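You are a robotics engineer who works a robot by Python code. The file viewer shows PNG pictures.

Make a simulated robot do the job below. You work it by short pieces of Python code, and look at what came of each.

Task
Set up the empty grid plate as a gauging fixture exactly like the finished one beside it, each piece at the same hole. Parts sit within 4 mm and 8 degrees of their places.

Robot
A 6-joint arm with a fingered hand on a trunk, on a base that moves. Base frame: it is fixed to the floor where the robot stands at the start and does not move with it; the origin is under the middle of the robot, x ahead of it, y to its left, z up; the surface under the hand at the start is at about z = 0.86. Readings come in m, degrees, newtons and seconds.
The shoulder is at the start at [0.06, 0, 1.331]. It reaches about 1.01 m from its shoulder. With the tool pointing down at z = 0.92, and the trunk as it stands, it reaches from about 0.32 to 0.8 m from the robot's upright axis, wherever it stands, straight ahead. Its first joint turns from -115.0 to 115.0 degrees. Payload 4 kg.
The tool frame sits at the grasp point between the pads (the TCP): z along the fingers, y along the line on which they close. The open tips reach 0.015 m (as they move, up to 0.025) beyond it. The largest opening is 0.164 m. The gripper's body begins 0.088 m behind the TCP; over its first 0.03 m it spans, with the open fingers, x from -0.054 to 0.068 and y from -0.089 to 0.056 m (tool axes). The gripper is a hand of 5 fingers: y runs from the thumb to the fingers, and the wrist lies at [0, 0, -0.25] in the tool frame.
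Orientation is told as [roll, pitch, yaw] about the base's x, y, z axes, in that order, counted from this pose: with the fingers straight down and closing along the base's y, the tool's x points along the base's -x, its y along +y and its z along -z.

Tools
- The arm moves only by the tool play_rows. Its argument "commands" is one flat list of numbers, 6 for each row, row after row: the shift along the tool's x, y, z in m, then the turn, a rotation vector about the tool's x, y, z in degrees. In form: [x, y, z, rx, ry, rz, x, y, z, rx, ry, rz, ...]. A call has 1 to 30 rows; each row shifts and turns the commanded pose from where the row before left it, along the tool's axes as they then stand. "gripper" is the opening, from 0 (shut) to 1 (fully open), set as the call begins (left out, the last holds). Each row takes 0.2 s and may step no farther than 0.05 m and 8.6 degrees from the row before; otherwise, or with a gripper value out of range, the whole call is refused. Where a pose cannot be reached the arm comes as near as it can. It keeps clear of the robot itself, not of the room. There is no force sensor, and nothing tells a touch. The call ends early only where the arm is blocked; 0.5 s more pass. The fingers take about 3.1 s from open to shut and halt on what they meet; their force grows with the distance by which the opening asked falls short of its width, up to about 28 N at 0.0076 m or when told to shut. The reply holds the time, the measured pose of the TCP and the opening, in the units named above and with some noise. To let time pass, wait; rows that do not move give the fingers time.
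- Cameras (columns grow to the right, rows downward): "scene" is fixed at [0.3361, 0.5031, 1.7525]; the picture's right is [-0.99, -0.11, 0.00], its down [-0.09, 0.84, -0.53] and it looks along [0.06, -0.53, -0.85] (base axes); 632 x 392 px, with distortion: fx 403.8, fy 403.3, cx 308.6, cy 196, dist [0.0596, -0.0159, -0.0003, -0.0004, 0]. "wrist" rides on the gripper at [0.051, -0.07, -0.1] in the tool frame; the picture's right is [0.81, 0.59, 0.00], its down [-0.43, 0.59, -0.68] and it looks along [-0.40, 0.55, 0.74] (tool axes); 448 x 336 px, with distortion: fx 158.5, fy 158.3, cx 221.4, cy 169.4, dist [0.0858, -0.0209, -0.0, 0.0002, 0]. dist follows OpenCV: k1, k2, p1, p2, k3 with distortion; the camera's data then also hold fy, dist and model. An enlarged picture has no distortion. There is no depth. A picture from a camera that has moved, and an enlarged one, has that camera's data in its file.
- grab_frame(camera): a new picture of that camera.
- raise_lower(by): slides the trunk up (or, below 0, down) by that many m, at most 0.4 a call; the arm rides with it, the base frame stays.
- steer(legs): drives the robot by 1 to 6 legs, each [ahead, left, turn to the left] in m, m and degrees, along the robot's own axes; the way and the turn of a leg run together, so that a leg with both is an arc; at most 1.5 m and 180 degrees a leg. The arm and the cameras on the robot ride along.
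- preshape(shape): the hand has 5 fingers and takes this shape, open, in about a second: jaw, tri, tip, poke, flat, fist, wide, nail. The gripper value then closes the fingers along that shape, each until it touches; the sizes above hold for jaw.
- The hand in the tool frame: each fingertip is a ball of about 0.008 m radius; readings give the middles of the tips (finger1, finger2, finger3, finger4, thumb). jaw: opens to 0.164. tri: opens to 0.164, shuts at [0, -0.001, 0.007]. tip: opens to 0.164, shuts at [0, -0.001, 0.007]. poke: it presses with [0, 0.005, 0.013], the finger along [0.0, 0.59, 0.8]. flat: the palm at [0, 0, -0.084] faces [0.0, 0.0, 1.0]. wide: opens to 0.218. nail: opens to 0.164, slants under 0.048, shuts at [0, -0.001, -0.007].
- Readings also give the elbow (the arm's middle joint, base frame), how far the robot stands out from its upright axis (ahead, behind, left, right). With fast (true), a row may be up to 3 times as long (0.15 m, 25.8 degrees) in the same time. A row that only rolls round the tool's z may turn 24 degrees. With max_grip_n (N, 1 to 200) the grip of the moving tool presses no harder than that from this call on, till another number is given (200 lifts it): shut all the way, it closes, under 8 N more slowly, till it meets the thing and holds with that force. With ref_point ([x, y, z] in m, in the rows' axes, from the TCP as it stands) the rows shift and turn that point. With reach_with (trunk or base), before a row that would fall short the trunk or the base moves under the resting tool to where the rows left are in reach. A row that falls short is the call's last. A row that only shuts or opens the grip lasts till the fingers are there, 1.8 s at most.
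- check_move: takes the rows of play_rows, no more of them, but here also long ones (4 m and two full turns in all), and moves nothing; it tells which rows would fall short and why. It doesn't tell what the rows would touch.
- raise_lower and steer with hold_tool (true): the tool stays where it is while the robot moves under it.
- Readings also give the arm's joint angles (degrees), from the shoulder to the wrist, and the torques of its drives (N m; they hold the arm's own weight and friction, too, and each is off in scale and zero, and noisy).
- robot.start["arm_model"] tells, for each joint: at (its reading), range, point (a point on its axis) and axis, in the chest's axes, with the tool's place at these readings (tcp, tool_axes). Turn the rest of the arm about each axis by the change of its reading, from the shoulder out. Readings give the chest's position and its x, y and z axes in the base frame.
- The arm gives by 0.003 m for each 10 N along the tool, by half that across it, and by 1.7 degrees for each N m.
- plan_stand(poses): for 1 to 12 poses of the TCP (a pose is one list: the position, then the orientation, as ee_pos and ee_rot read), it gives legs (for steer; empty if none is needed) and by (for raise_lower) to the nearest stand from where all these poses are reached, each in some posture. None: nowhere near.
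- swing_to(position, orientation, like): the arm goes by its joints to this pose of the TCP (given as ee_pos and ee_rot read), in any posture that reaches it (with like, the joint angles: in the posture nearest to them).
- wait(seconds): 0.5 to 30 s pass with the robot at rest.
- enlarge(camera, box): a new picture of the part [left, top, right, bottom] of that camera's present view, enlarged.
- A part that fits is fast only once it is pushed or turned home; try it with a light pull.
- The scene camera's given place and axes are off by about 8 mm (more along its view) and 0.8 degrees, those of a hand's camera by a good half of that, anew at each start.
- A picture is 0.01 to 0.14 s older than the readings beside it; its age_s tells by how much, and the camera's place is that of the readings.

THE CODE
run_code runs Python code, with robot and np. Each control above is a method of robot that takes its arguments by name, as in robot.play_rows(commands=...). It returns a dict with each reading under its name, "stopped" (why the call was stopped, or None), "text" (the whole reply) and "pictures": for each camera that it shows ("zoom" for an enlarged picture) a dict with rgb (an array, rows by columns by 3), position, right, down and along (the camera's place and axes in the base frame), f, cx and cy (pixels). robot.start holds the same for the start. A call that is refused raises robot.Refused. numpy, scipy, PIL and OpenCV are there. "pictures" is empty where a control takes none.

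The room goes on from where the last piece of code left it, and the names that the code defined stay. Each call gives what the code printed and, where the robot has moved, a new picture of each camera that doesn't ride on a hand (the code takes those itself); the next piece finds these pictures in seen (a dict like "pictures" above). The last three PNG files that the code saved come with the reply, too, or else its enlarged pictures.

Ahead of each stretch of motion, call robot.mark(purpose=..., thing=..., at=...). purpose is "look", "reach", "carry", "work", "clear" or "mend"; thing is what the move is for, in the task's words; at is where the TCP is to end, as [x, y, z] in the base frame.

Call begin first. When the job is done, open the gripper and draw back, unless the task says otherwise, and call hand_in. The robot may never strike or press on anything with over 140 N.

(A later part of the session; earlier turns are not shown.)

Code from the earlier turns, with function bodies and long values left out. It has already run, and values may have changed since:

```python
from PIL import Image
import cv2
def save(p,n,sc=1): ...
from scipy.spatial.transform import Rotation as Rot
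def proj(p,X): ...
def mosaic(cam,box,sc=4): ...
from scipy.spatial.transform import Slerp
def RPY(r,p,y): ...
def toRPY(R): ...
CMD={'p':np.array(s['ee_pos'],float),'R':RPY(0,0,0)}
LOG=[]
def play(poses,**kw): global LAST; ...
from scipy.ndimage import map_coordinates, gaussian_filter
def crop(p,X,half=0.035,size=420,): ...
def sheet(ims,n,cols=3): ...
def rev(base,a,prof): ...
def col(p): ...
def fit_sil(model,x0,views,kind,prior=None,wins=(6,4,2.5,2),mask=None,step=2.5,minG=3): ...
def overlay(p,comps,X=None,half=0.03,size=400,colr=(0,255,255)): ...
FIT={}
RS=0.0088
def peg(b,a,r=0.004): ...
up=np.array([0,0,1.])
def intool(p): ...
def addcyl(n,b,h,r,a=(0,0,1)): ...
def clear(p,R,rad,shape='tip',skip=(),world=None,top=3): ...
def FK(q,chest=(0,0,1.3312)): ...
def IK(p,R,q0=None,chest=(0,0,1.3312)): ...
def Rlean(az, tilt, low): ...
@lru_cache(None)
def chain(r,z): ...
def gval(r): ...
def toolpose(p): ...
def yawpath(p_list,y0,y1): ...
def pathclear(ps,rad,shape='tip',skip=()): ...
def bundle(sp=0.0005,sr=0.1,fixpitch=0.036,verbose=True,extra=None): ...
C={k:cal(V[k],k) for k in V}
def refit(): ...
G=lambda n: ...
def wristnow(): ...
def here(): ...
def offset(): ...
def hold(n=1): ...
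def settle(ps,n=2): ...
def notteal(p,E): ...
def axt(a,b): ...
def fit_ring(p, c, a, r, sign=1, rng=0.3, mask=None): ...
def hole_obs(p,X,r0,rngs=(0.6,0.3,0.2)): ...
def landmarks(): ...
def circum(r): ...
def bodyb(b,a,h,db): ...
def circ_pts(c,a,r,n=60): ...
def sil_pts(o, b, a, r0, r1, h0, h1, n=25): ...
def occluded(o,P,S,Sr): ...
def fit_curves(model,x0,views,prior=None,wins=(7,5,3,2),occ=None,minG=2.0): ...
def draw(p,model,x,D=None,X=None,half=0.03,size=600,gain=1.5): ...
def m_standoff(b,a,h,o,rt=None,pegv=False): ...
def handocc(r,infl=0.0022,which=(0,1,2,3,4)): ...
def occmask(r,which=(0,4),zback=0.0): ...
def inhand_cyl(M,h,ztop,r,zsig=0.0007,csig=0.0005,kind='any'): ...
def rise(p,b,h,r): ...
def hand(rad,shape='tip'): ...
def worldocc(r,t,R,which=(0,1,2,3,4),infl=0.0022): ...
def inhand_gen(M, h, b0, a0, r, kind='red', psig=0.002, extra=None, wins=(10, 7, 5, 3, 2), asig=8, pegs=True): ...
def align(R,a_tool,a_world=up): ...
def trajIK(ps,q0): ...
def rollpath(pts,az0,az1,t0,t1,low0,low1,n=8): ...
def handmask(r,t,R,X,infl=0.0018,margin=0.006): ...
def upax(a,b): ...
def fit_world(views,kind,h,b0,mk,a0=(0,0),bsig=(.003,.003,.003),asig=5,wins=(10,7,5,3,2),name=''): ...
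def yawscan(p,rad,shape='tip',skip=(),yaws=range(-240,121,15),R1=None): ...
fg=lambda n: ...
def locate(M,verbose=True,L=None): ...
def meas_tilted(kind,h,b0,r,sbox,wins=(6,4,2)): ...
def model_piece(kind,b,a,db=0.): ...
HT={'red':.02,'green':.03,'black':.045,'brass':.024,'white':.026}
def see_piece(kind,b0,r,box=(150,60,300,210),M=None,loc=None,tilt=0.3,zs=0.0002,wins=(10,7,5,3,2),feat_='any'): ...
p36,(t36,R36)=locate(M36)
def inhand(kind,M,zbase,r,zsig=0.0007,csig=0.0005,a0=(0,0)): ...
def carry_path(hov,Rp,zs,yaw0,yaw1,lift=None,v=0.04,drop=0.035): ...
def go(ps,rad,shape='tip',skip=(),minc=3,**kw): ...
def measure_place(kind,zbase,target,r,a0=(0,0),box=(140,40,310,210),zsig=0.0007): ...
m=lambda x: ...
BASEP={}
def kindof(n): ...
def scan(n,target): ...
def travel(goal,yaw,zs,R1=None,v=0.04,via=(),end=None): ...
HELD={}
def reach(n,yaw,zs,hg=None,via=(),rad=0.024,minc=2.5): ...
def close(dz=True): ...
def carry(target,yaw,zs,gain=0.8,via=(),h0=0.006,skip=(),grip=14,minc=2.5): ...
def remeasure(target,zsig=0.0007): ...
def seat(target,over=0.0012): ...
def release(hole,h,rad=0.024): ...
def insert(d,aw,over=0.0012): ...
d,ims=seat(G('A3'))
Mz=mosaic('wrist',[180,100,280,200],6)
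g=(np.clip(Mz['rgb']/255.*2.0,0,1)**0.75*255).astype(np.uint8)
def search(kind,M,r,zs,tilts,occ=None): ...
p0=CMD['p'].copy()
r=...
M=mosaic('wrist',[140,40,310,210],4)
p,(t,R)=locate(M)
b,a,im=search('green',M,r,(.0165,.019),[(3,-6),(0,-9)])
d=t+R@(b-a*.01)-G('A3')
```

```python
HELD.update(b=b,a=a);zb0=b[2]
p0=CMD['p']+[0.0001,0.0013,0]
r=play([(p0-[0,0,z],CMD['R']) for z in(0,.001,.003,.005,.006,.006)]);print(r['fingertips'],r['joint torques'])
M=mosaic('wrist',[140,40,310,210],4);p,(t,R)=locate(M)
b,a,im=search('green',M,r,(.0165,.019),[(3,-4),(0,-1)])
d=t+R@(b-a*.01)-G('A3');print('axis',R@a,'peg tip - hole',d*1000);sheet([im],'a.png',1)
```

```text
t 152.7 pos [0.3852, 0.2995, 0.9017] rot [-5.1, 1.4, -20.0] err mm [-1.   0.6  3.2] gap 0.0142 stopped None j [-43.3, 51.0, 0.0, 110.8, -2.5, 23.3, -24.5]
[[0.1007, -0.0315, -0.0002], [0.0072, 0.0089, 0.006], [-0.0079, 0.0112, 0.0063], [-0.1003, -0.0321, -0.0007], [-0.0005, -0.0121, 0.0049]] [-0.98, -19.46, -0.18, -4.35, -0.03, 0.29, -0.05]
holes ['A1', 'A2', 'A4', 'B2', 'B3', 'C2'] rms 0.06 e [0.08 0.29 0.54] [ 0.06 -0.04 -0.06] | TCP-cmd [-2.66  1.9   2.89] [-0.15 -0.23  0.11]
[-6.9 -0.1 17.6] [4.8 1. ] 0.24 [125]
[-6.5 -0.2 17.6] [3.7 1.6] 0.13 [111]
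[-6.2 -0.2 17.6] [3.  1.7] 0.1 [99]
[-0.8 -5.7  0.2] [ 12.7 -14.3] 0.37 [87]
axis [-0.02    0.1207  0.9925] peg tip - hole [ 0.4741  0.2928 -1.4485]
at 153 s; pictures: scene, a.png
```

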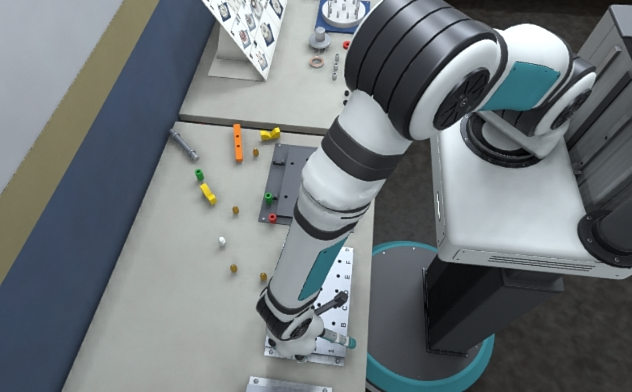

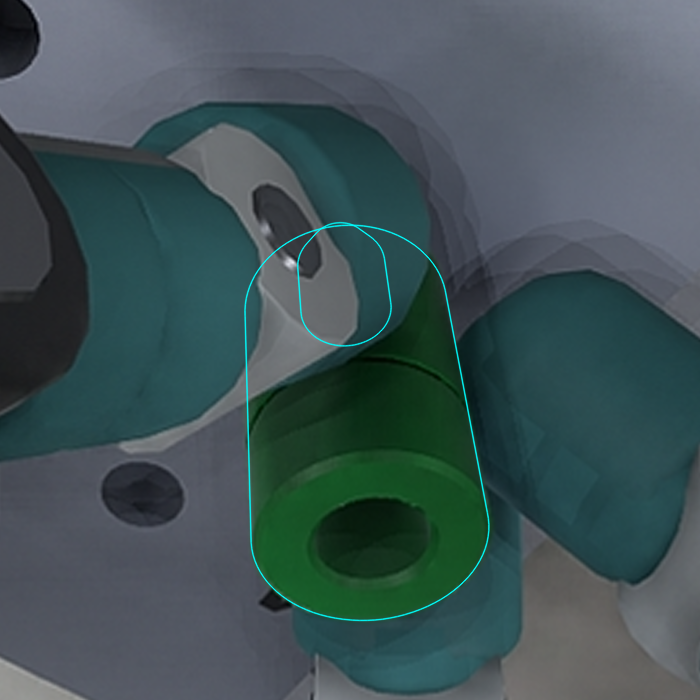

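```python
Mz=mosaic('wrist',[190,110,265,195],6)
pz=dict(Mz);pz.update({k:p[k] for k in('position','right','down','along')})
q=crop(pz,G('A3')+[0,0,.012],0.024,1200);g=(np.clip(q['rgb']/255.*2.4,0,1)**0.8*255).astype(np.uint8);g0=g.copy()
for c_,r_,cl in((G('A3'),.0043,(255,0,0)),):
    uv=proj(q,circ_pts(c_,up,r_)[0]);cv2.polylines(g,[(uv*16).astype(np.int32)],True,cl,1,cv2.LINE_AA,4)
bw=t+R@b;aw=R@a
for h_,r_ in((0.0006,RS),(.019,RS),(.03,.0082),(.03,.0049),(-.01,.0027),(-.007,.004)):
    uv=proj(q,circ_pts(bw+aw*h_,aw,r_)[0]);cv2.polylines(g,[(uv*16).astype(np.int32)],True,(255,255,0),1,cv2.LINE_AA,4)
Image.fromarray(g).save('a.png');Image.fromarray(g0).save('b.png')
```

```text
at 153 s; pictures: a.png, b.png
```

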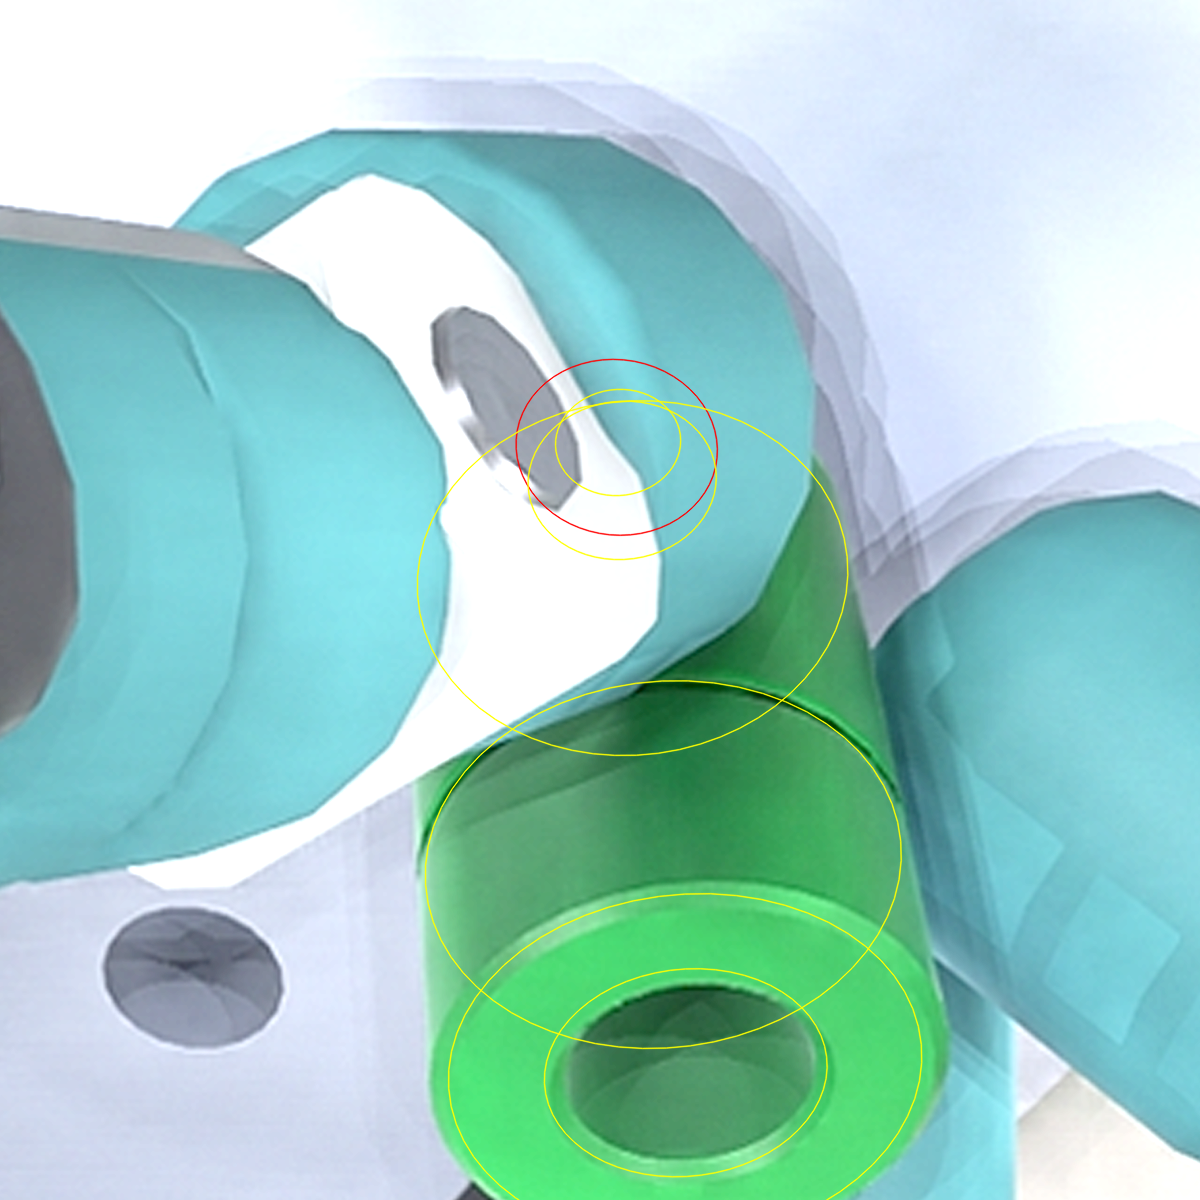

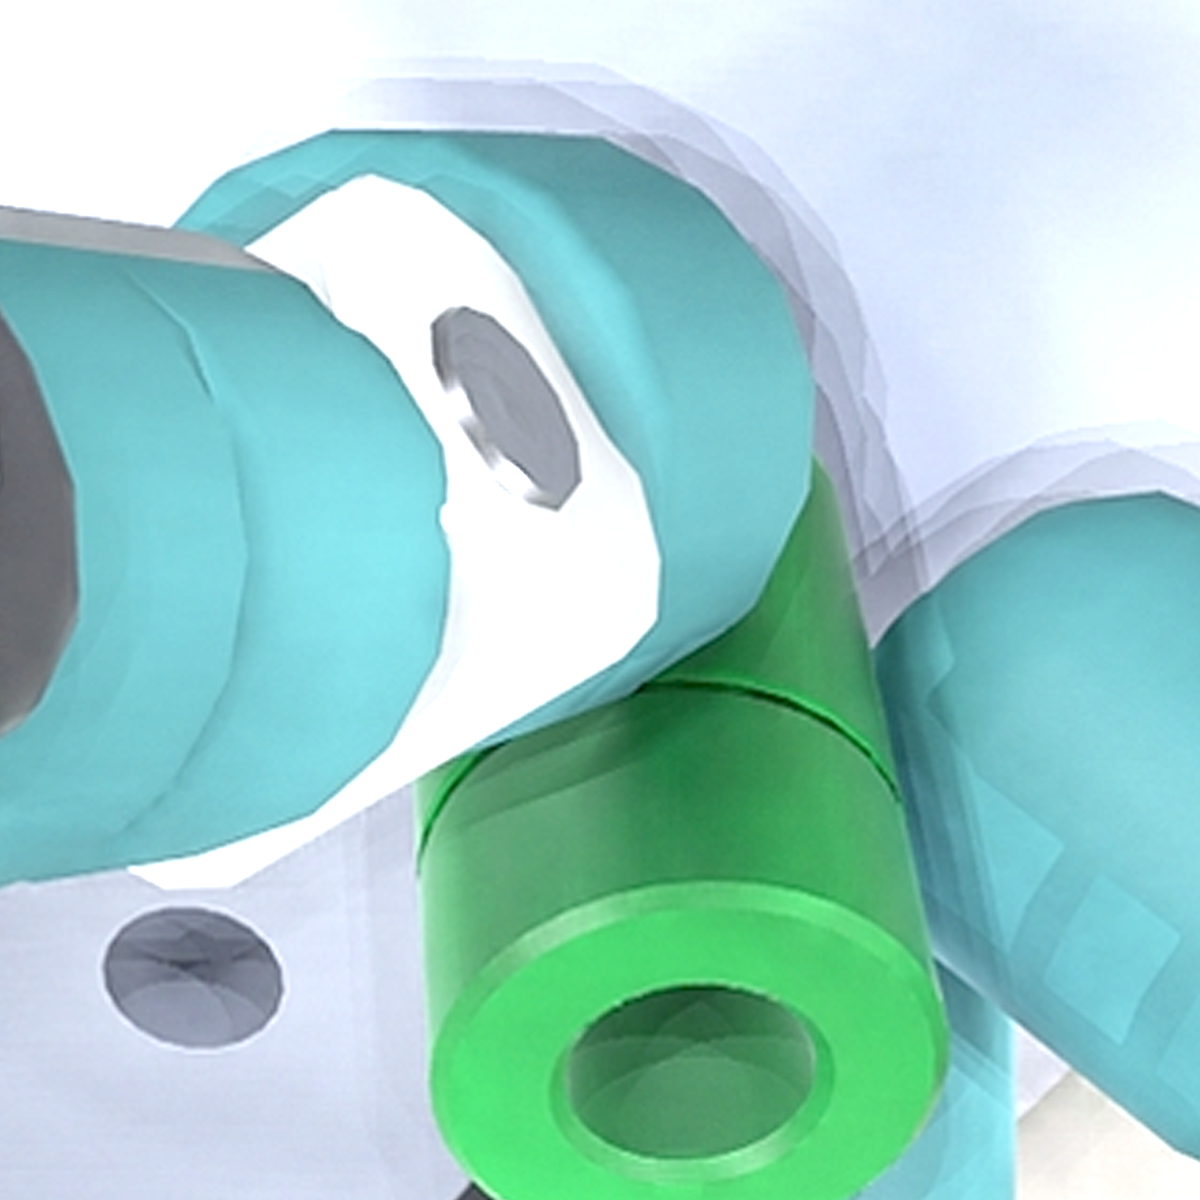

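```python
GEO=dict(R=.00878,ch=.0006,rs=.0043,cs=.0006,gv=.011)
def m_full(b,a,h,o,g=GEO):
    P=[];Tn=[];Vi=[];Ty=[];topv=(o-(b+a*h))@a>0
    def add(p_,t_,v,ty): P.append(p_);Tn.append(t_);Vi.append(np.broadcast_to(v,len(p_)).copy());Ty.append(np.full(len(p_),ty))
    def face(p_,d): w_=o-p_;w_/=np.linalg.norm(w_,axis=1)[:,None];return (w_*d).sum(1)
    p_,t_,d=circ_pts(b+a*h,a,g['R']-g['ch'],90);add(p_,t_,topv&(face(p_,(d+a)/1.414)>0.35),0)
    p_,t_,d=circ_pts(b+a*(h-g['ch']),a,g['R'],90);add(p_,t_,face(p_,(d+a)/1.414)>0.1,0)
    p_,t_,d=circ_pts(b+a*h,a,g['rs']+g['cs'],50);add(p_,t_,topv&(face(p_,(a-d)/1.414)>0.35),0)
    p_,t_,d=circ_pts(b+a*(h-g['cs']),a,g['rs'],50);add(p_,t_,topv&(face(p_,(a-d)/1.414)>0.1),0)
    p_,t_,d=circ_pts(b+a*(h-g['gv']),a,g['R']-.0001,120);add(p_,t_,face(p_,d)>0.15,1)
    p_,t_,d=circ_pts(b+a*g['ch'],a,g['R'],120);add(p_,t_,face(p_,d)>0.03,0)
    p_,t_=sil_pts(o,b,a,g['R'],g['R'],0.001,h-0.001,int(h*1500));add(p_,t_,True,0)
    return np.vstack(P),np.vstack(Tn),np.concatenate(Vi),np.concatenate(Ty)
def edge_maps(p):
    if 'em' not in p:
        c=np.log(col(p)+12.);gy,gx=np.gradient(c,axis=(0,1));L=gaussian_filter(c.mean(2),0.8)
        p['em']=(gx,gy,L)
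    return p['em']
def score_curves(p,P,Tn,vis,Ty,blur):
    gx,gy,L=edge_maps(p);uv=proj(p,P[vis]);t2=proj(p,P[vis]+Tn[vis]*1e-4)-uv;N=np.stack([t2[:,1],-t2[:,0]],1);N/=np.linalg.norm(N,axis=1)[:,None]+1e-12;ty=Ty[vis]
    ts=np.array([0.]) if blur==0 else np.linspace(-2*blur,2*blur,int(4*blur/0.8)+1);w_=np.exp(-0.5*(ts/max(blur,1e-6))**2);w_/=w_.sum()
    Q=uv[:,None]+N[:,None]*ts[None,:,None];co=[Q[...,1],Q[...,0]]
    g=np.sqrt(sum((map_coordinates(gx[...,i],co,order=1,mode='nearest')*N[:,:1]+map_coordinates(gy[...,i],co,order=1,mode='nearest')*N[:,1:])**2 for i in range(3)))
    k=2.2*p['f']/950;smp=lambda o:map_coordinates(L,[Q[...,1]+o*N[:,1:],Q[...,0]+o*N[:,:1]],order=1,mode='nearest')
    rd=np.clip((smp(k)+smp(-k))/2-smp(0),0,None)
    v=np.where(ty[:,None]==1,rd*0.7,g);return (np.sqrt(v+0.004)@w_).sum()
from scipy.optimize import minimize
def fine_fit(p,model,x0,scale,prior,occ=None,blurs=(3,1.5,0.7,0)):
    x=np.array(x0,float);scale=np.array(scale,float)
    for bl in blurs:
        P,Tn,vis,Ty=model(x,p['position']);uv=proj(p,P);Hh,Ww=p['rgb'].shape[:2];vis=vis&(uv[:,0]>10)&(uv[:,1]>10)&(uv[:,0]<Ww-10)&(uv[:,1]<Hh-10)
        if occ is not None: vis=vis&~occluded(p['position'],P,*occ)
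        def f(u):
            y=x+u*scale;P,Tn,_,Ty=model(y,p['position']);return -score_curves(p,P,Tn,vis,Ty,bl)+0.25*(prior(y)**2).sum()
        o=minimize(f,np.zeros(len(x)),method='BFGS',options=dict(eps=0.02,maxiter=40,gtol=0.02));x=x+o.x*scale
    return x,-o.fun/vis.sum(),vis
def drawc(p,model,x,vis,size=900,half=0.022):
    P,Tn,v,Ty=model(x,p['position']);q=crop(p,P.mean(0),half,size);im=(np.clip(q['rgb']/255.*2,0,1)**0.8*255).astype(np.uint8)
    for (u,v_) in proj(q,P[vis]): cv2.circle(im,(int(round(u*16)),int(round(v_*16))),16,(255,0,255),-1,cv2.LINE_AA,4)
    return im
# sizes of the fine edges, from the seated red standoff seen earlier
mg=lambda x,o:m_full(G('B4')+[x[0],x[1],.045],up,.02,o,dict(R=x[2],ch=x[3],rs=x[4],cs=x[5],gv=x[6]))
x0=[-.0002,-.001,.00878,.0006,.0043,.0006,.011];pp36=dict(p36);pp36.pop('em',None)
S_,Sr_=handocc(LOG[[i for i,l in enumerate(LOG) if l[0]['clock']==132.7][0]][0]);occ=(np.vstack([S_@R36.T+t36,t36+R36@np.array([-.001,-.001,.033])]),np.r_[Sr_,.0125])
xg,sc,vis=fine_fit(pp36,mg,x0,[2e-4]*7,lambda x:np.zeros(1),occ,blurs=(1.5,.7,0));print(xg*1000,sc)
i0=drawc(pp36,mg,xg,vis)
pT=intool(Mz);occ=handocc(r,which=(0,4))
mf=lambda x,o:m_full(x[:3]-axt(x[3],x[4])*.03,axt(x[3],x[4]),.03,o)
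res_=[]
for dz in(-.002,0,.002):
  for t0 in([4.8,1],[2,4],[6,0]):
    top0=b+a*.03;ray_=top0-pT['position'];top0=top0+ray_/ray_[2]*dz
    x_,sc,vis=fine_fit(pT,mf,[*top0,*np.radians(t0)],[2e-4,2e-4,2e-4,.008,.008],lambda x:np.zeros(1),occ)
    a_=axt(x_[3],x_[4]);res_.append((sc,x_,vis));print(round(sc,4),(x_[:3]*1000).round(1),np.degrees(x_[3:]).round(1),'tip-hole',((t+R@(x_[:3]-a_*.04)-G('A3'))*1000).round(1))
sc,x_,vis=max(res_,key=lambda o:o[0]);sheet([i0,drawc(pT,mf,x_,vis)],'a.png',2)
```

```text
[-0.2665 -0.9901  8.8801 -0.0233  4.2574  0.0136 10.3554] 0.5784133860291275
0.4005 [ -3.2  -0.8 -14.5] [4.1 3.4] tip-hole [-1.9 -1.6  1.1]
0.4006 [ -3.2  -0.8 -14.5] [4.1 3.4] tip-hole [-1.9 -1.6  1.1]
0.4005 [ -3.2  -0.8 -14.6] [4.1 3.4] tip-hole [-2.  -1.6  1.1]
0.3994 [ -3.3  -0.7 -14.4] [4.1 3.3] tip-hole [-1.8 -1.5  0.9]
0.4004 [ -3.2  -0.9 -14.6] [4.1 3.4] tip-hole [-2.  -1.7  1.1]
0.4005 [ -3.2  -0.8 -14.6] [4.1 3.3] tip-hole [-1.9 -1.6  1.1]
0.4004 [ -3.2  -0.8 -14.5] [4.1 3.4] tip-hole [-1.9 -1.6  1. ]
0.4005 [ -3.2  -0.8 -14.6] [4.1 3.3] tip-hole [-2.  -1.6  1.1]
0.4006 [ -3.2  -0.8 -14.5] [4.1 3.3] tip-hole [-1.9 -1.6  1.1]
at 153 s; pictures: a.png
```

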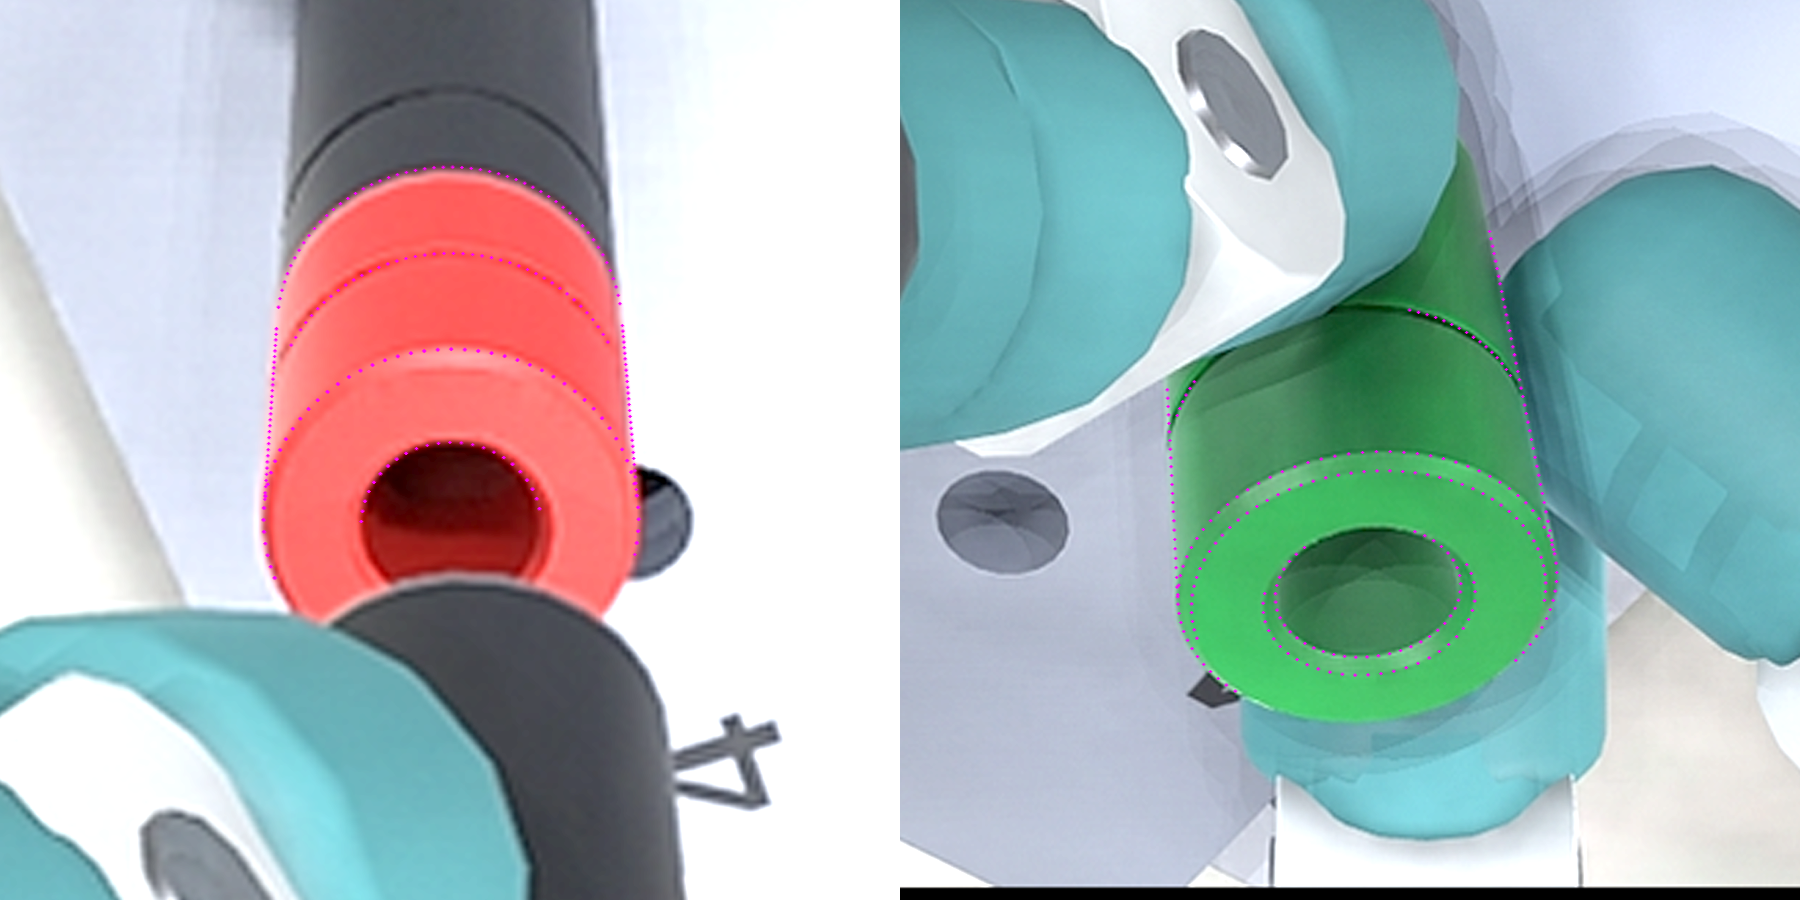

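```python
GEO['R']=0.00884
def fine_inhand(kind,r,b0,a0,Mz=None,zsig=0.002,starts=((0,0),(.04,.04),(-.04,-.04),(.04,-.04),(-.04,.04))):
    Mz=Mz or mosaic('wrist',[190,105,265,195],6);pT=intool(Mz);occ=handocc(r,which=(0,4));h=HT[kind]
    mf=lambda x,o:m_full(x[:3]-axt(x[3],x[4])*h,axt(x[3],x[4]),h,o)
    t0=np.array([np.arctan(-a0[0]/a0[2]),np.arctan(-a0[1]/a0[2])]);top0=b0+a0*h;out=[]
    mk=occmask(r);cc=circum(r)
    try:
        m=lambda x:model_piece(kind,x[:3]-axt(x[3],x[4])*h,axt(x[3],x[4]),0.00005)
        xs,e,nn=fit_sil(m,[*top0,*t0],[pT],kind if kind!='black' else 'any',mask=mk,wins=(18,12,8,5,3),step=3,prior=lambda x:np.r_[(x[2]-top0[2])/zsig,(x[3:]-t0)/0.08],minG=1.5)
    except Exception as ex: xs=np.r_[top0,t0]
    for x0 in [xs]+[np.r_[xs[:3],xs[3:]+s_] for s_ in starts[1:3]]+[np.r_[top0,t0]]:
        x_,sc,vis=fine_fit(pT,mf,x0,[2e-4,2e-4,2e-4,.008,.008],lambda x:np.r_[(x[2]-top0[2])/zsig],occ);out.append((sc,x_,vis))
    sc,x_,vis=max(out,key=lambda o:o[0]);a=axt(x_[3],x_[4]);b=x_[:3]-a*h
    print('fine',[round(o[0],3) for o in out],'base',(b*1000).round(2),'tilt',np.degrees(x_[3:]).round(2),'at tips',((b+a*(.007-b[2])/a[2])[:2]*1000).round(1),'circ',(cc*1000).round(1))
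    return b,a,drawc(pT,mf,x_,vis,size=700,half=0.012+h*0.4)
b,a,im=fine_inhand('green',r,x_[:3]-axt(*x_[3:])*.03,axt(*x_[3:]),Mz=Mz)
d=t+R@(b-a*.01)-G('A3');aw=R@a;print('axis',aw,'tip-hole',d*1000)
tip=b-a*.01;R1=Rot.from_rotvec(np.cross(aw,up)*0.9).as_matrix()@CMD['R'];print(toRPY(R1))
p0=CMD['p'].copy();R0_=CMD['R'].copy();pe=p0+R0_@tip-R1@tip-d*[1,1,0]+[0,0,.0055]
sl=Slerp([0,1],Rot.from_matrix([R0_,R1]))
ps=[(p0+[0,0,.0035],R0_),(p0+[0,0,.0055],R0_)]+[(p0+R0_@tip-sl([u]).as_matrix()[0]@tip-d*[u,u,0]+[0,0,.0055],sl([u]).as_matrix()[0]) for u in(.33,.67,1,1,1)]
print(clear(pe-[0,0,.013],R1,.02,top=3))
r=play(ps);print(r['fingertips'])
M=mosaic('wrist',[140,40,310,210],4);p,(t,R)=locate(M)
b,a,im2=fine_inhand('green',r,b,a);d=t+R@(b-a*.01)-G('A3');aw=R@a;print('axis',aw,'tip-hole',d*1000);sheet([im,im2],'a.png',2)
```

```text
fine [np.float64(0.405), np.float64(0.405), np.float64(0.405), np.float64(0.405)] base [-5.58 -2.29 15.69] tilt [4.12 3.42] at tips [-5.  -1.8] circ [-1.8  0.3 12.5]
axis [0.005  0.1552 0.9879] tip-hole [-1.6539 -1.4864  0.6808]
[  2.5951   4.1088 -19.6773]
[(0.4, 'plate', 'th'), (5.0, 'B4', 'f4'), (10.4, 'pflange', 'th')]
t 154.2 pos [0.3862, 0.2962, 0.9043] rot [2.4, 3.9, -19.6] err mm [-1.5 -0.6 -0.4] gap 0.0135 stopped None j [-39.5, 48.7, 0.0, 115.6, 17.1, 16.1, -47.2]
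[[0.1007, -0.0315, -0.0002], [0.0059, 0.0087, 0.0046], [-0.0094, 0.0109, 0.0064], [-0.1003, -0.0321, -0.0007], [0.0003, -0.0136, 0.0051]]
holes ['A1', 'A2', 'A4', 'B2', 'B3', 'C2'] rms 0.04 e [ 0.47  0.22 -0.47] [ 0.03 -0.1   0.  ] | TCP-cmd [-1.95  0.64  1.25] [-0.08 -0.18  0.07]
fine [np.float64(0.41), np.float64(0.41), np.float64(0.41), np.float64(0.41)] base [-5.54 -2.12 16.71] tilt [2.42 0.82] at tips [-5.1 -2. ] circ [-3.3 -0.8 13.2]
axis [ 0.0142 -0.0375  0.9992] tip-hole [ 0.5255 -0.462   3.5246]
at 154 s; pictures: scene, a.png
```

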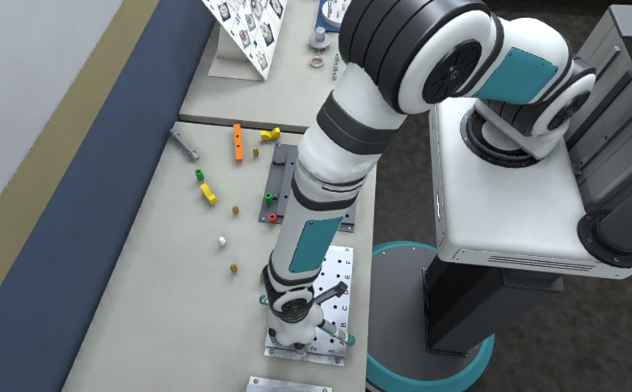

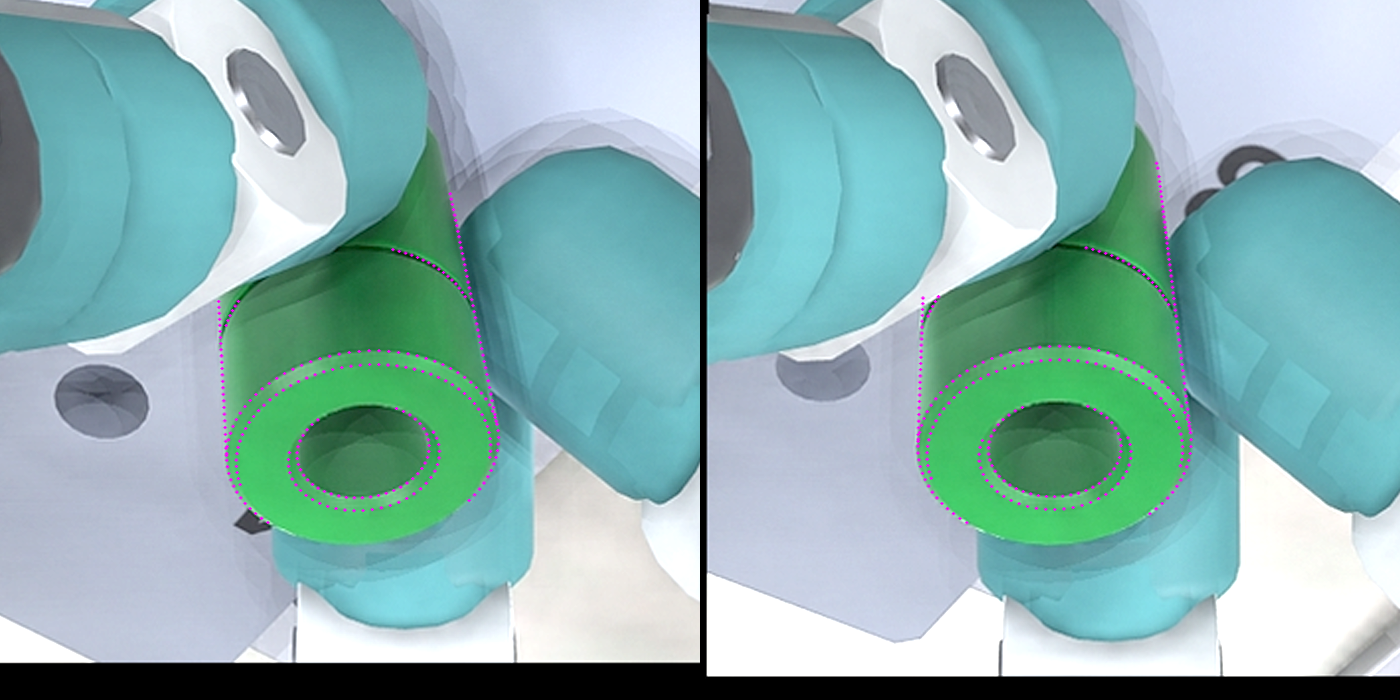

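```python
p0=CMD['p']+[-0.0009,0.0003,0]
r=play([(p0-[0,0,z],CMD['R']) for z in(0,.001,.003,.005,.007,.008,.008)]);print(r['fingertips'],r['joint torques'])
M=mosaic('wrist',[140,40,310,210],4);p,(t,R)=locate(M)
b,a,im2=fine_inhand('green',r,b,a);d=t+R@(b-a*.01)-G('A3');aw=R@a;print('axis',aw,'tip-hole',d*1000)
if d[2]<-0.003:
    p0=CMD['p'].copy();H_=d[2]+.01
    r=play([(p0-[0,0,z],CMD['R']) for z in(H_/2,H_,H_+.0005)]);print(r['fingertips'],r['joint torques'])
    M=mosaic('wrist',[140,40,310,210],4);p,(t,R)=locate(M)
    b,a,im2=fine_inhand('green',r,b,a);d=t+R@(b-a*.01)-G('A3');aw=R@a;print('axis',aw,'tip-hole',d*1000)
sheet([im2],'a.png',1)
```

```text
t 155.7 pos [0.3855, 0.2966, 0.8977] rot [2.4, 4.0, -19.6] err mm [-1.3 -0.5  1. ] gap 0.0123 stopped None j [-39.6, 49.9, 0.0, 115.1, 17.8, 15.5, -47.9]
[[0.1007, -0.0315, -0.0002], [0.007, 0.009, 0.0053], [-0.0094, 0.0109, 0.0064], [-0.1003, -0.0321, -0.0007], [0.0006, -0.0114, 0.0066]] [-0.95, -20.2, 0.21, -4.27, 0.01, 0.03, -0.04]
holes ['A1', 'A2', 'A4', 'B2', 'B3', 'C2'] rms 0.07 e [ 0.33 -0.27 -0.16] [ 0.11 -0.02 -0.13] | TCP-cmd [-1.99  0.05  1.13] [-0.19 -0.07  0.07]
fine [np.float64(0.401), np.float64(0.401), np.float64(0.401), np.float64(0.401)] base [-5.5  -1.94 17.  ] tilt [2.69 0.92] at tips [-5.  -1.8] circ [-2.3  0.7 12.4]
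axis [ 0.0123 -0.0325  0.9994] tip-hole [-0.4174 -0.63   -4.8739]
t 156.5 pos [0.3853, 0.2975, 0.8932] rot [2.3, 3.9, -19.6] err mm [-1.5  0.4  2.1] gap 0.0141 stopped None j [-39.7, 50.7, 0.0, 114.7, 18.2, 15.1, -48.2]
[[0.1007, -0.0315, -0.0002], [0.007, 0.009, 0.0053], [-0.0083, 0.01, 0.0065], [-0.1003, -0.0321, -0.0007], [0.0002, -0.0124, 0.0046]] [-0.53, -20.8, 0.38, -4.14, 0.03, 0.06, -0.04]
holes ['A1', 'A2', 'A4', 'B2', 'C2'] rms 0.03 e [ 1.13  0.54 -0.75] [ 0.04 -0.01 -0.  ] | TCP-cmd [-2.23  0.78  1.75] [-0.24 -0.1   0.07]
fine [np.float64(0.387), np.float64(0.387), np.float64(0.387), np.float64(0.388)] base [-5.39 -1.91 16.45] tilt [4.13 1.84] at tips [-4.7 -1.6] circ [-1.3 -0.1 12.3]
axis [-0.0064 -0.0082  0.9999] tip-hole [-0.5203 -0.1355 -9.3263]
at 156 s; pictures: scene, a.png
```

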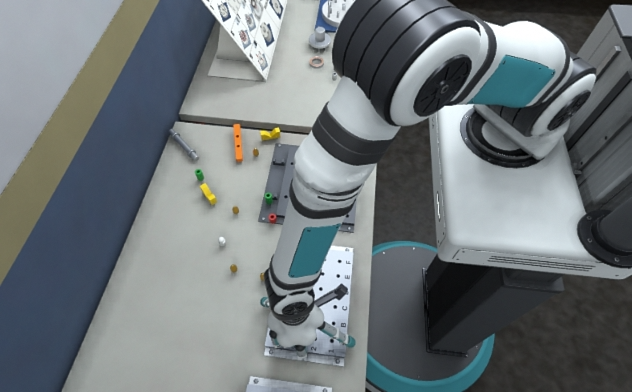

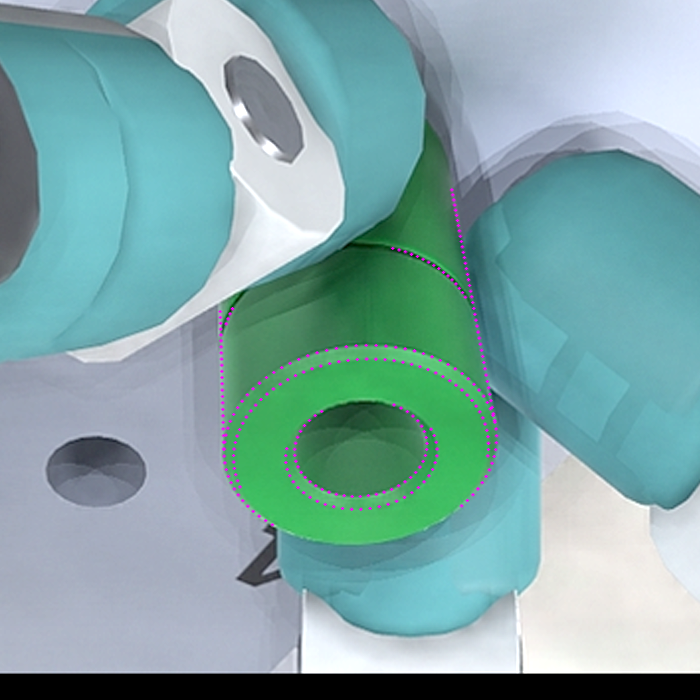

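```python
HELD.update(b=b,a=a)
release('A3',.03)
for back,dz in((0,0),(.06,0),(.08,0),(.06,-.05),(.08,-.05),(.07,-.08)):
    ch=(-back,0,1.3312+dz);out=[]
    for n,p_ in dict(F1=G('F1')+[0,0,.025],E2=G('E2')+[0,0,.015],F3=G('F3')+[0,0,.018],D12=(G('D1')+G('D2'))/2+[0,0,.02],F1hi=G('F1')+[0,0,.12],green3=BASEP['green3']+[0,0,.027],v2=FIT['v2'][:3]+[0,0,.02],white1=BASEP['white1']+[0,0,.013]).items():
        wp=p_-ch;j1=-np.degrees(np.arctan2(wp[1],wp[0]-.06));q,mg,e=IK(p_,RPY(0,0,-90),[j1,45,0,100,0,20,-j1],chest=ch);out.append(f'{n}: j4 {q[3]:.0f} j6 {q[5]:.0f}'+(' X' if e>.002 else ''))
    print(back,dz,' | '.join(out))
M=mosaic('wrist',[140,40,310,210],4);p,(t,R)=locate(M)
b,a,im=fine_inhand('green',LAST,R.T@(G('A3')-t),R.T@up);print('base-hole',(t+R@b-G('A3'))*1000,R@a);sheet([im],'a.png',1)
```

```text
t 158.4 pos [0.3855, 0.2976, 0.8934] rot [2.3, 3.9, -19.6] err mm [-1.3  0.5  2.3] gap 0.0321 stopped None j [-39.7, 50.7, 0.0, 114.6, 18.0, 15.2, -48.0]
[[0.1103, -0.0358, -0.0077], [0.0135, 0.0193, 0.0068], [-0.0145, 0.0187, 0.0062], [-0.1109, -0.036, -0.0104], [0.0002, -0.0243, 0.0062]]
0 0 F1: j4 140 j6 -5 | E2: j4 132 j6 1 | F3: j4 130 j6 3 | D12: j4 132 j6 2 | F1hi: j4 147 j6 9 | green3: j4 68 j6 42 | v2: j4 80 j6 36 | white1: j4 135 j6 -3
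0.06 0 F1: j4 132 j6 2 | E2: j4 124 j6 8 | F3: j4 121 j6 10 | D12: j4 124 j6 8 | F1hi: j4 138 j6 14 | green3: j4 46 j6 54 | v2: j4 62 j6 45 | white1: j4 129 j6 2
0.08 0 F1: j4 129 j6 5 | E2: j4 121 j6 10 | F3: j4 117 j6 13 | D12: j4 121 j6 10 | F1hi: j4 135 j6 16 | green3: j4 34 j6 60 | v2: j4 55 j6 49 | white1: j4 126 j6 4
0.06 -0.05 F1: j4 136 j6 8 | E2: j4 128 j6 12 | F3: j4 124 j6 15 | D12: j4 128 j6 13 | F1hi: j4 140 j6 22 | green3: j4 51 j6 55 | v2: j4 66 j6 47 | white1: j4 133 j6 8
0.08 -0.05 F1: j4 133 j6 10 | E2: j4 124 j6 14 | F3: j4 121 j6 17 | D12: j4 125 j6 15 | F1hi: j4 137 j6 24 | green3: j4 41 j6 60 | v2: j4 59 j6 51 | white1: j4 130 j6 9
0.07 -0.08 F1: j4 136 j6 13 | E2: j4 128 j6 17 | F3: j4 124 j6 19 | D12: j4 128 j6 18 | F1hi: j4 139 j6 28 | green3: j4 49 j6 59 | v2: j4 65 j6 50 | white1: j4 133 j6 12
holes ['A1', 'A2', 'A4', 'B2', 'C2'] rms 0.03 e [ 1.1   0.5  -0.81] [ 0.05 -0.02 -0.  ] | TCP-cmd [-2.04  0.91  1.99] [-0.26 -0.12  0.08]
fine [np.float64(0.407), np.float64(0.407), np.float64(0.407), np.float64(0.407)] base [-5.71 -2.24 16.72] tilt [3.9  2.09] at tips [-5.1 -1.9] circ [-0.1 -0.4 23.9]
base-hole [-0.2151 -0.4915  0.6123] [-0.0015 -0.005   1.    ]
at 158 s; pictures: scene, a.png
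```

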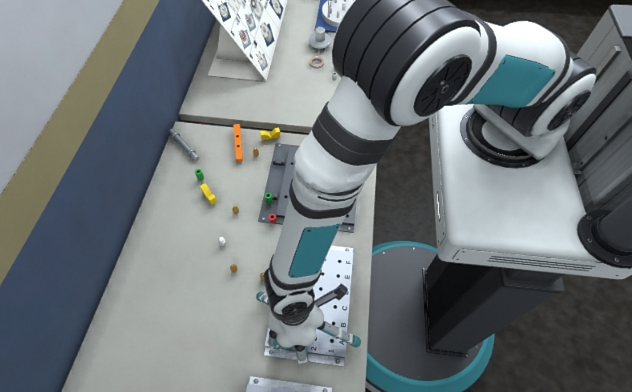

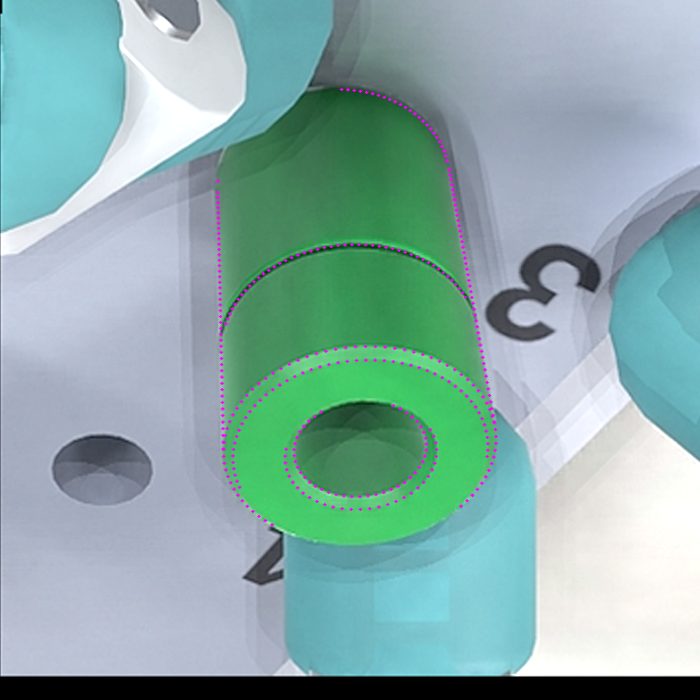

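```python
GC=np.array([-0.0007,0.0003,0.007]);OFF=np.array([-0.0016,0.0012,0.0005])
yawscan(BASEP['brass3']+[0,0,.013],[.015,.024],skip=['brass3','table'])
e,i0=reach('brass3',-70,0.985)
Z0=mosaic('wrist',[190,105,265,195],6)
sheet([i0],'a.png',1);save(Z0,'b.png',2)
```

```text
-225:17brass4 -210:24white3 -195:12plate -180:3brass4 -165:2plate -150:4plate -135:10plate -120:15white3 -105:12brass4 -90:14brass4 -75:21brass4 -60:16white3 -45:-1white3 -30:0brass4 -15:1E4 0:6plate 15:14plate 30:14white3 45:12brass4 60:16brass4 75:25brass4 90:9white3
rows 17 min clearance (5.7, 'A3', 'th', 0) joint margin 28.2
t 162.0 pos [0.5556, 0.1614, 0.882] rot [-0.5, 0.0, -69.9] err mm [-1.   1.5  0.1] gap 0.032 stopped None j [-17.9, 57.7, 0.0, 98.1, -0.2, 24.4, -2.0]
no holes; from readings
brass seen at [-0.48 -0.15  0.01] tilt [ 2.95 -0.91] bias 0.08 0.22 [145]
to centre [-0.62 -1.02  0.26]
at 162 s; pictures: scene, a.png, b.png
```

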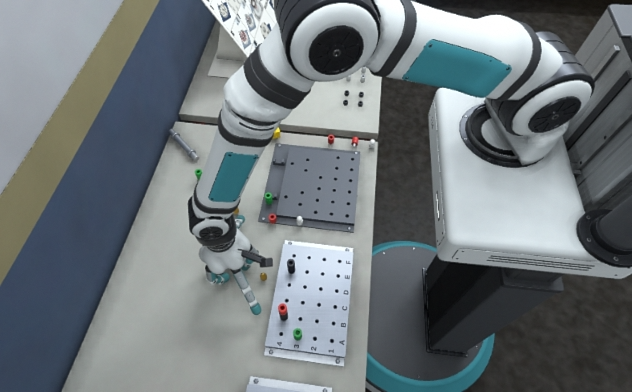

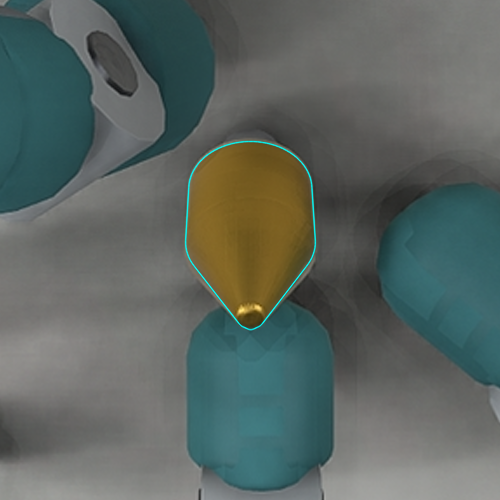

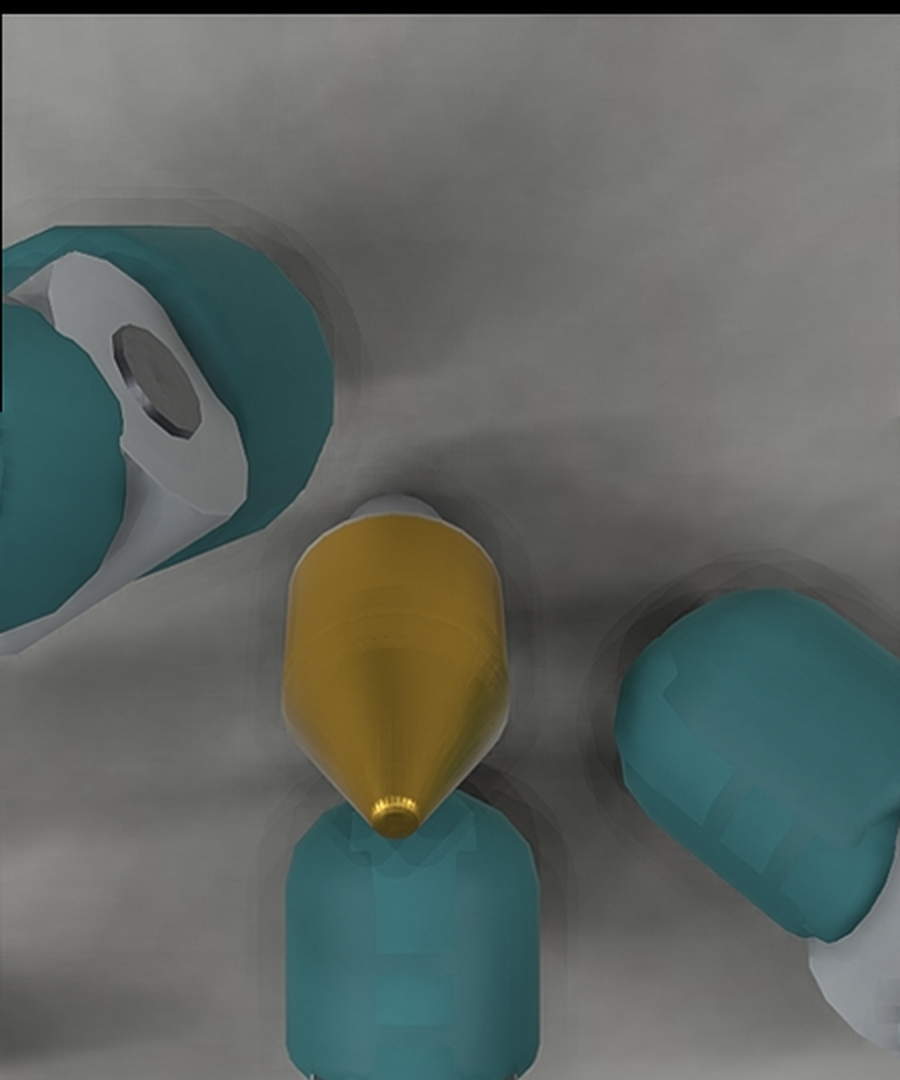

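```python
pZ,(tZ,RZ)=locate(Z0)
def brassm(b,a,g,db=0): return rev(b,a,[(0,g[0]-g[4]+db),(g[4],g[0]+db),(g[1],g[0]+db),(g[2]-.0004,g[3]+db),(g[2],g[3]-.0005+db)])
b0=BASEP['brass3']
for zfree in(0.0002,0.002):
    m=lambda x:[brassm(x[:3],up,x[3:])]
    x,e,nn=fit_sil(m,[*b0,.00775,.011,.024,.0016,.0005],[pZ],'any',wins=(8,5,3,2),step=1.5,prior=lambda x:np.r_[(x[2]-b0[2])/zfree*3,(x[7]-.0005)/.0001],minG=1.5);print(((x[:3]-b0)*1000).round(2),(x[3:]*1000).round(2),e,nn)
    if zfree<.001: xb=x
for n,vs in [('brass3','S0 M0 M1'),('brass4','S0 M0 M1'),('brass2','S0 M1')]:
    x,e,nn=fit_sil(m,[*BASEP[n],*xb[3:]],[C[k] for k in vs.split()],'brass',wins=(3,2),step=1,prior=lambda x:np.r_[(x[7]-.0005)/.0001,(x[6]-xb[6])/.0001]);print(n,((x[:3]-BASEP[n])*1000).round(2),(x[3:]*1000).round(2),e)
sheet([overlay(pZ,m(xb)+[peg(xb[:3],up)],size=800,half=.018)],'a.png',1)
```

```text
no holes; from readings
[-0.53 -0.11 -0.  ] [ 7.86 12.43 24.57  1.53  0.5 ] 0.12987498110118167 [248]
[-0.53 -0.11 -0.  ] [ 7.86 12.43 24.57  1.52  0.5 ] 0.12917689532437748 [248]
brass3 [ 0.12 -0.04 -0.2 ] [ 7.71 10.21 23.95  1.55  0.5 ] 0.11387119689474545
brass4 [ 0.13  0.04 -0.26] [ 7.7  11.17 24.01  1.53  0.5 ] 0.17321163570602494
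brass2 [-0.   -0.05 -0.24] [ 7.71 10.99 23.82  1.53  0.5 ] 0.15684183676330576
at 162 s; pictures: a.png
```

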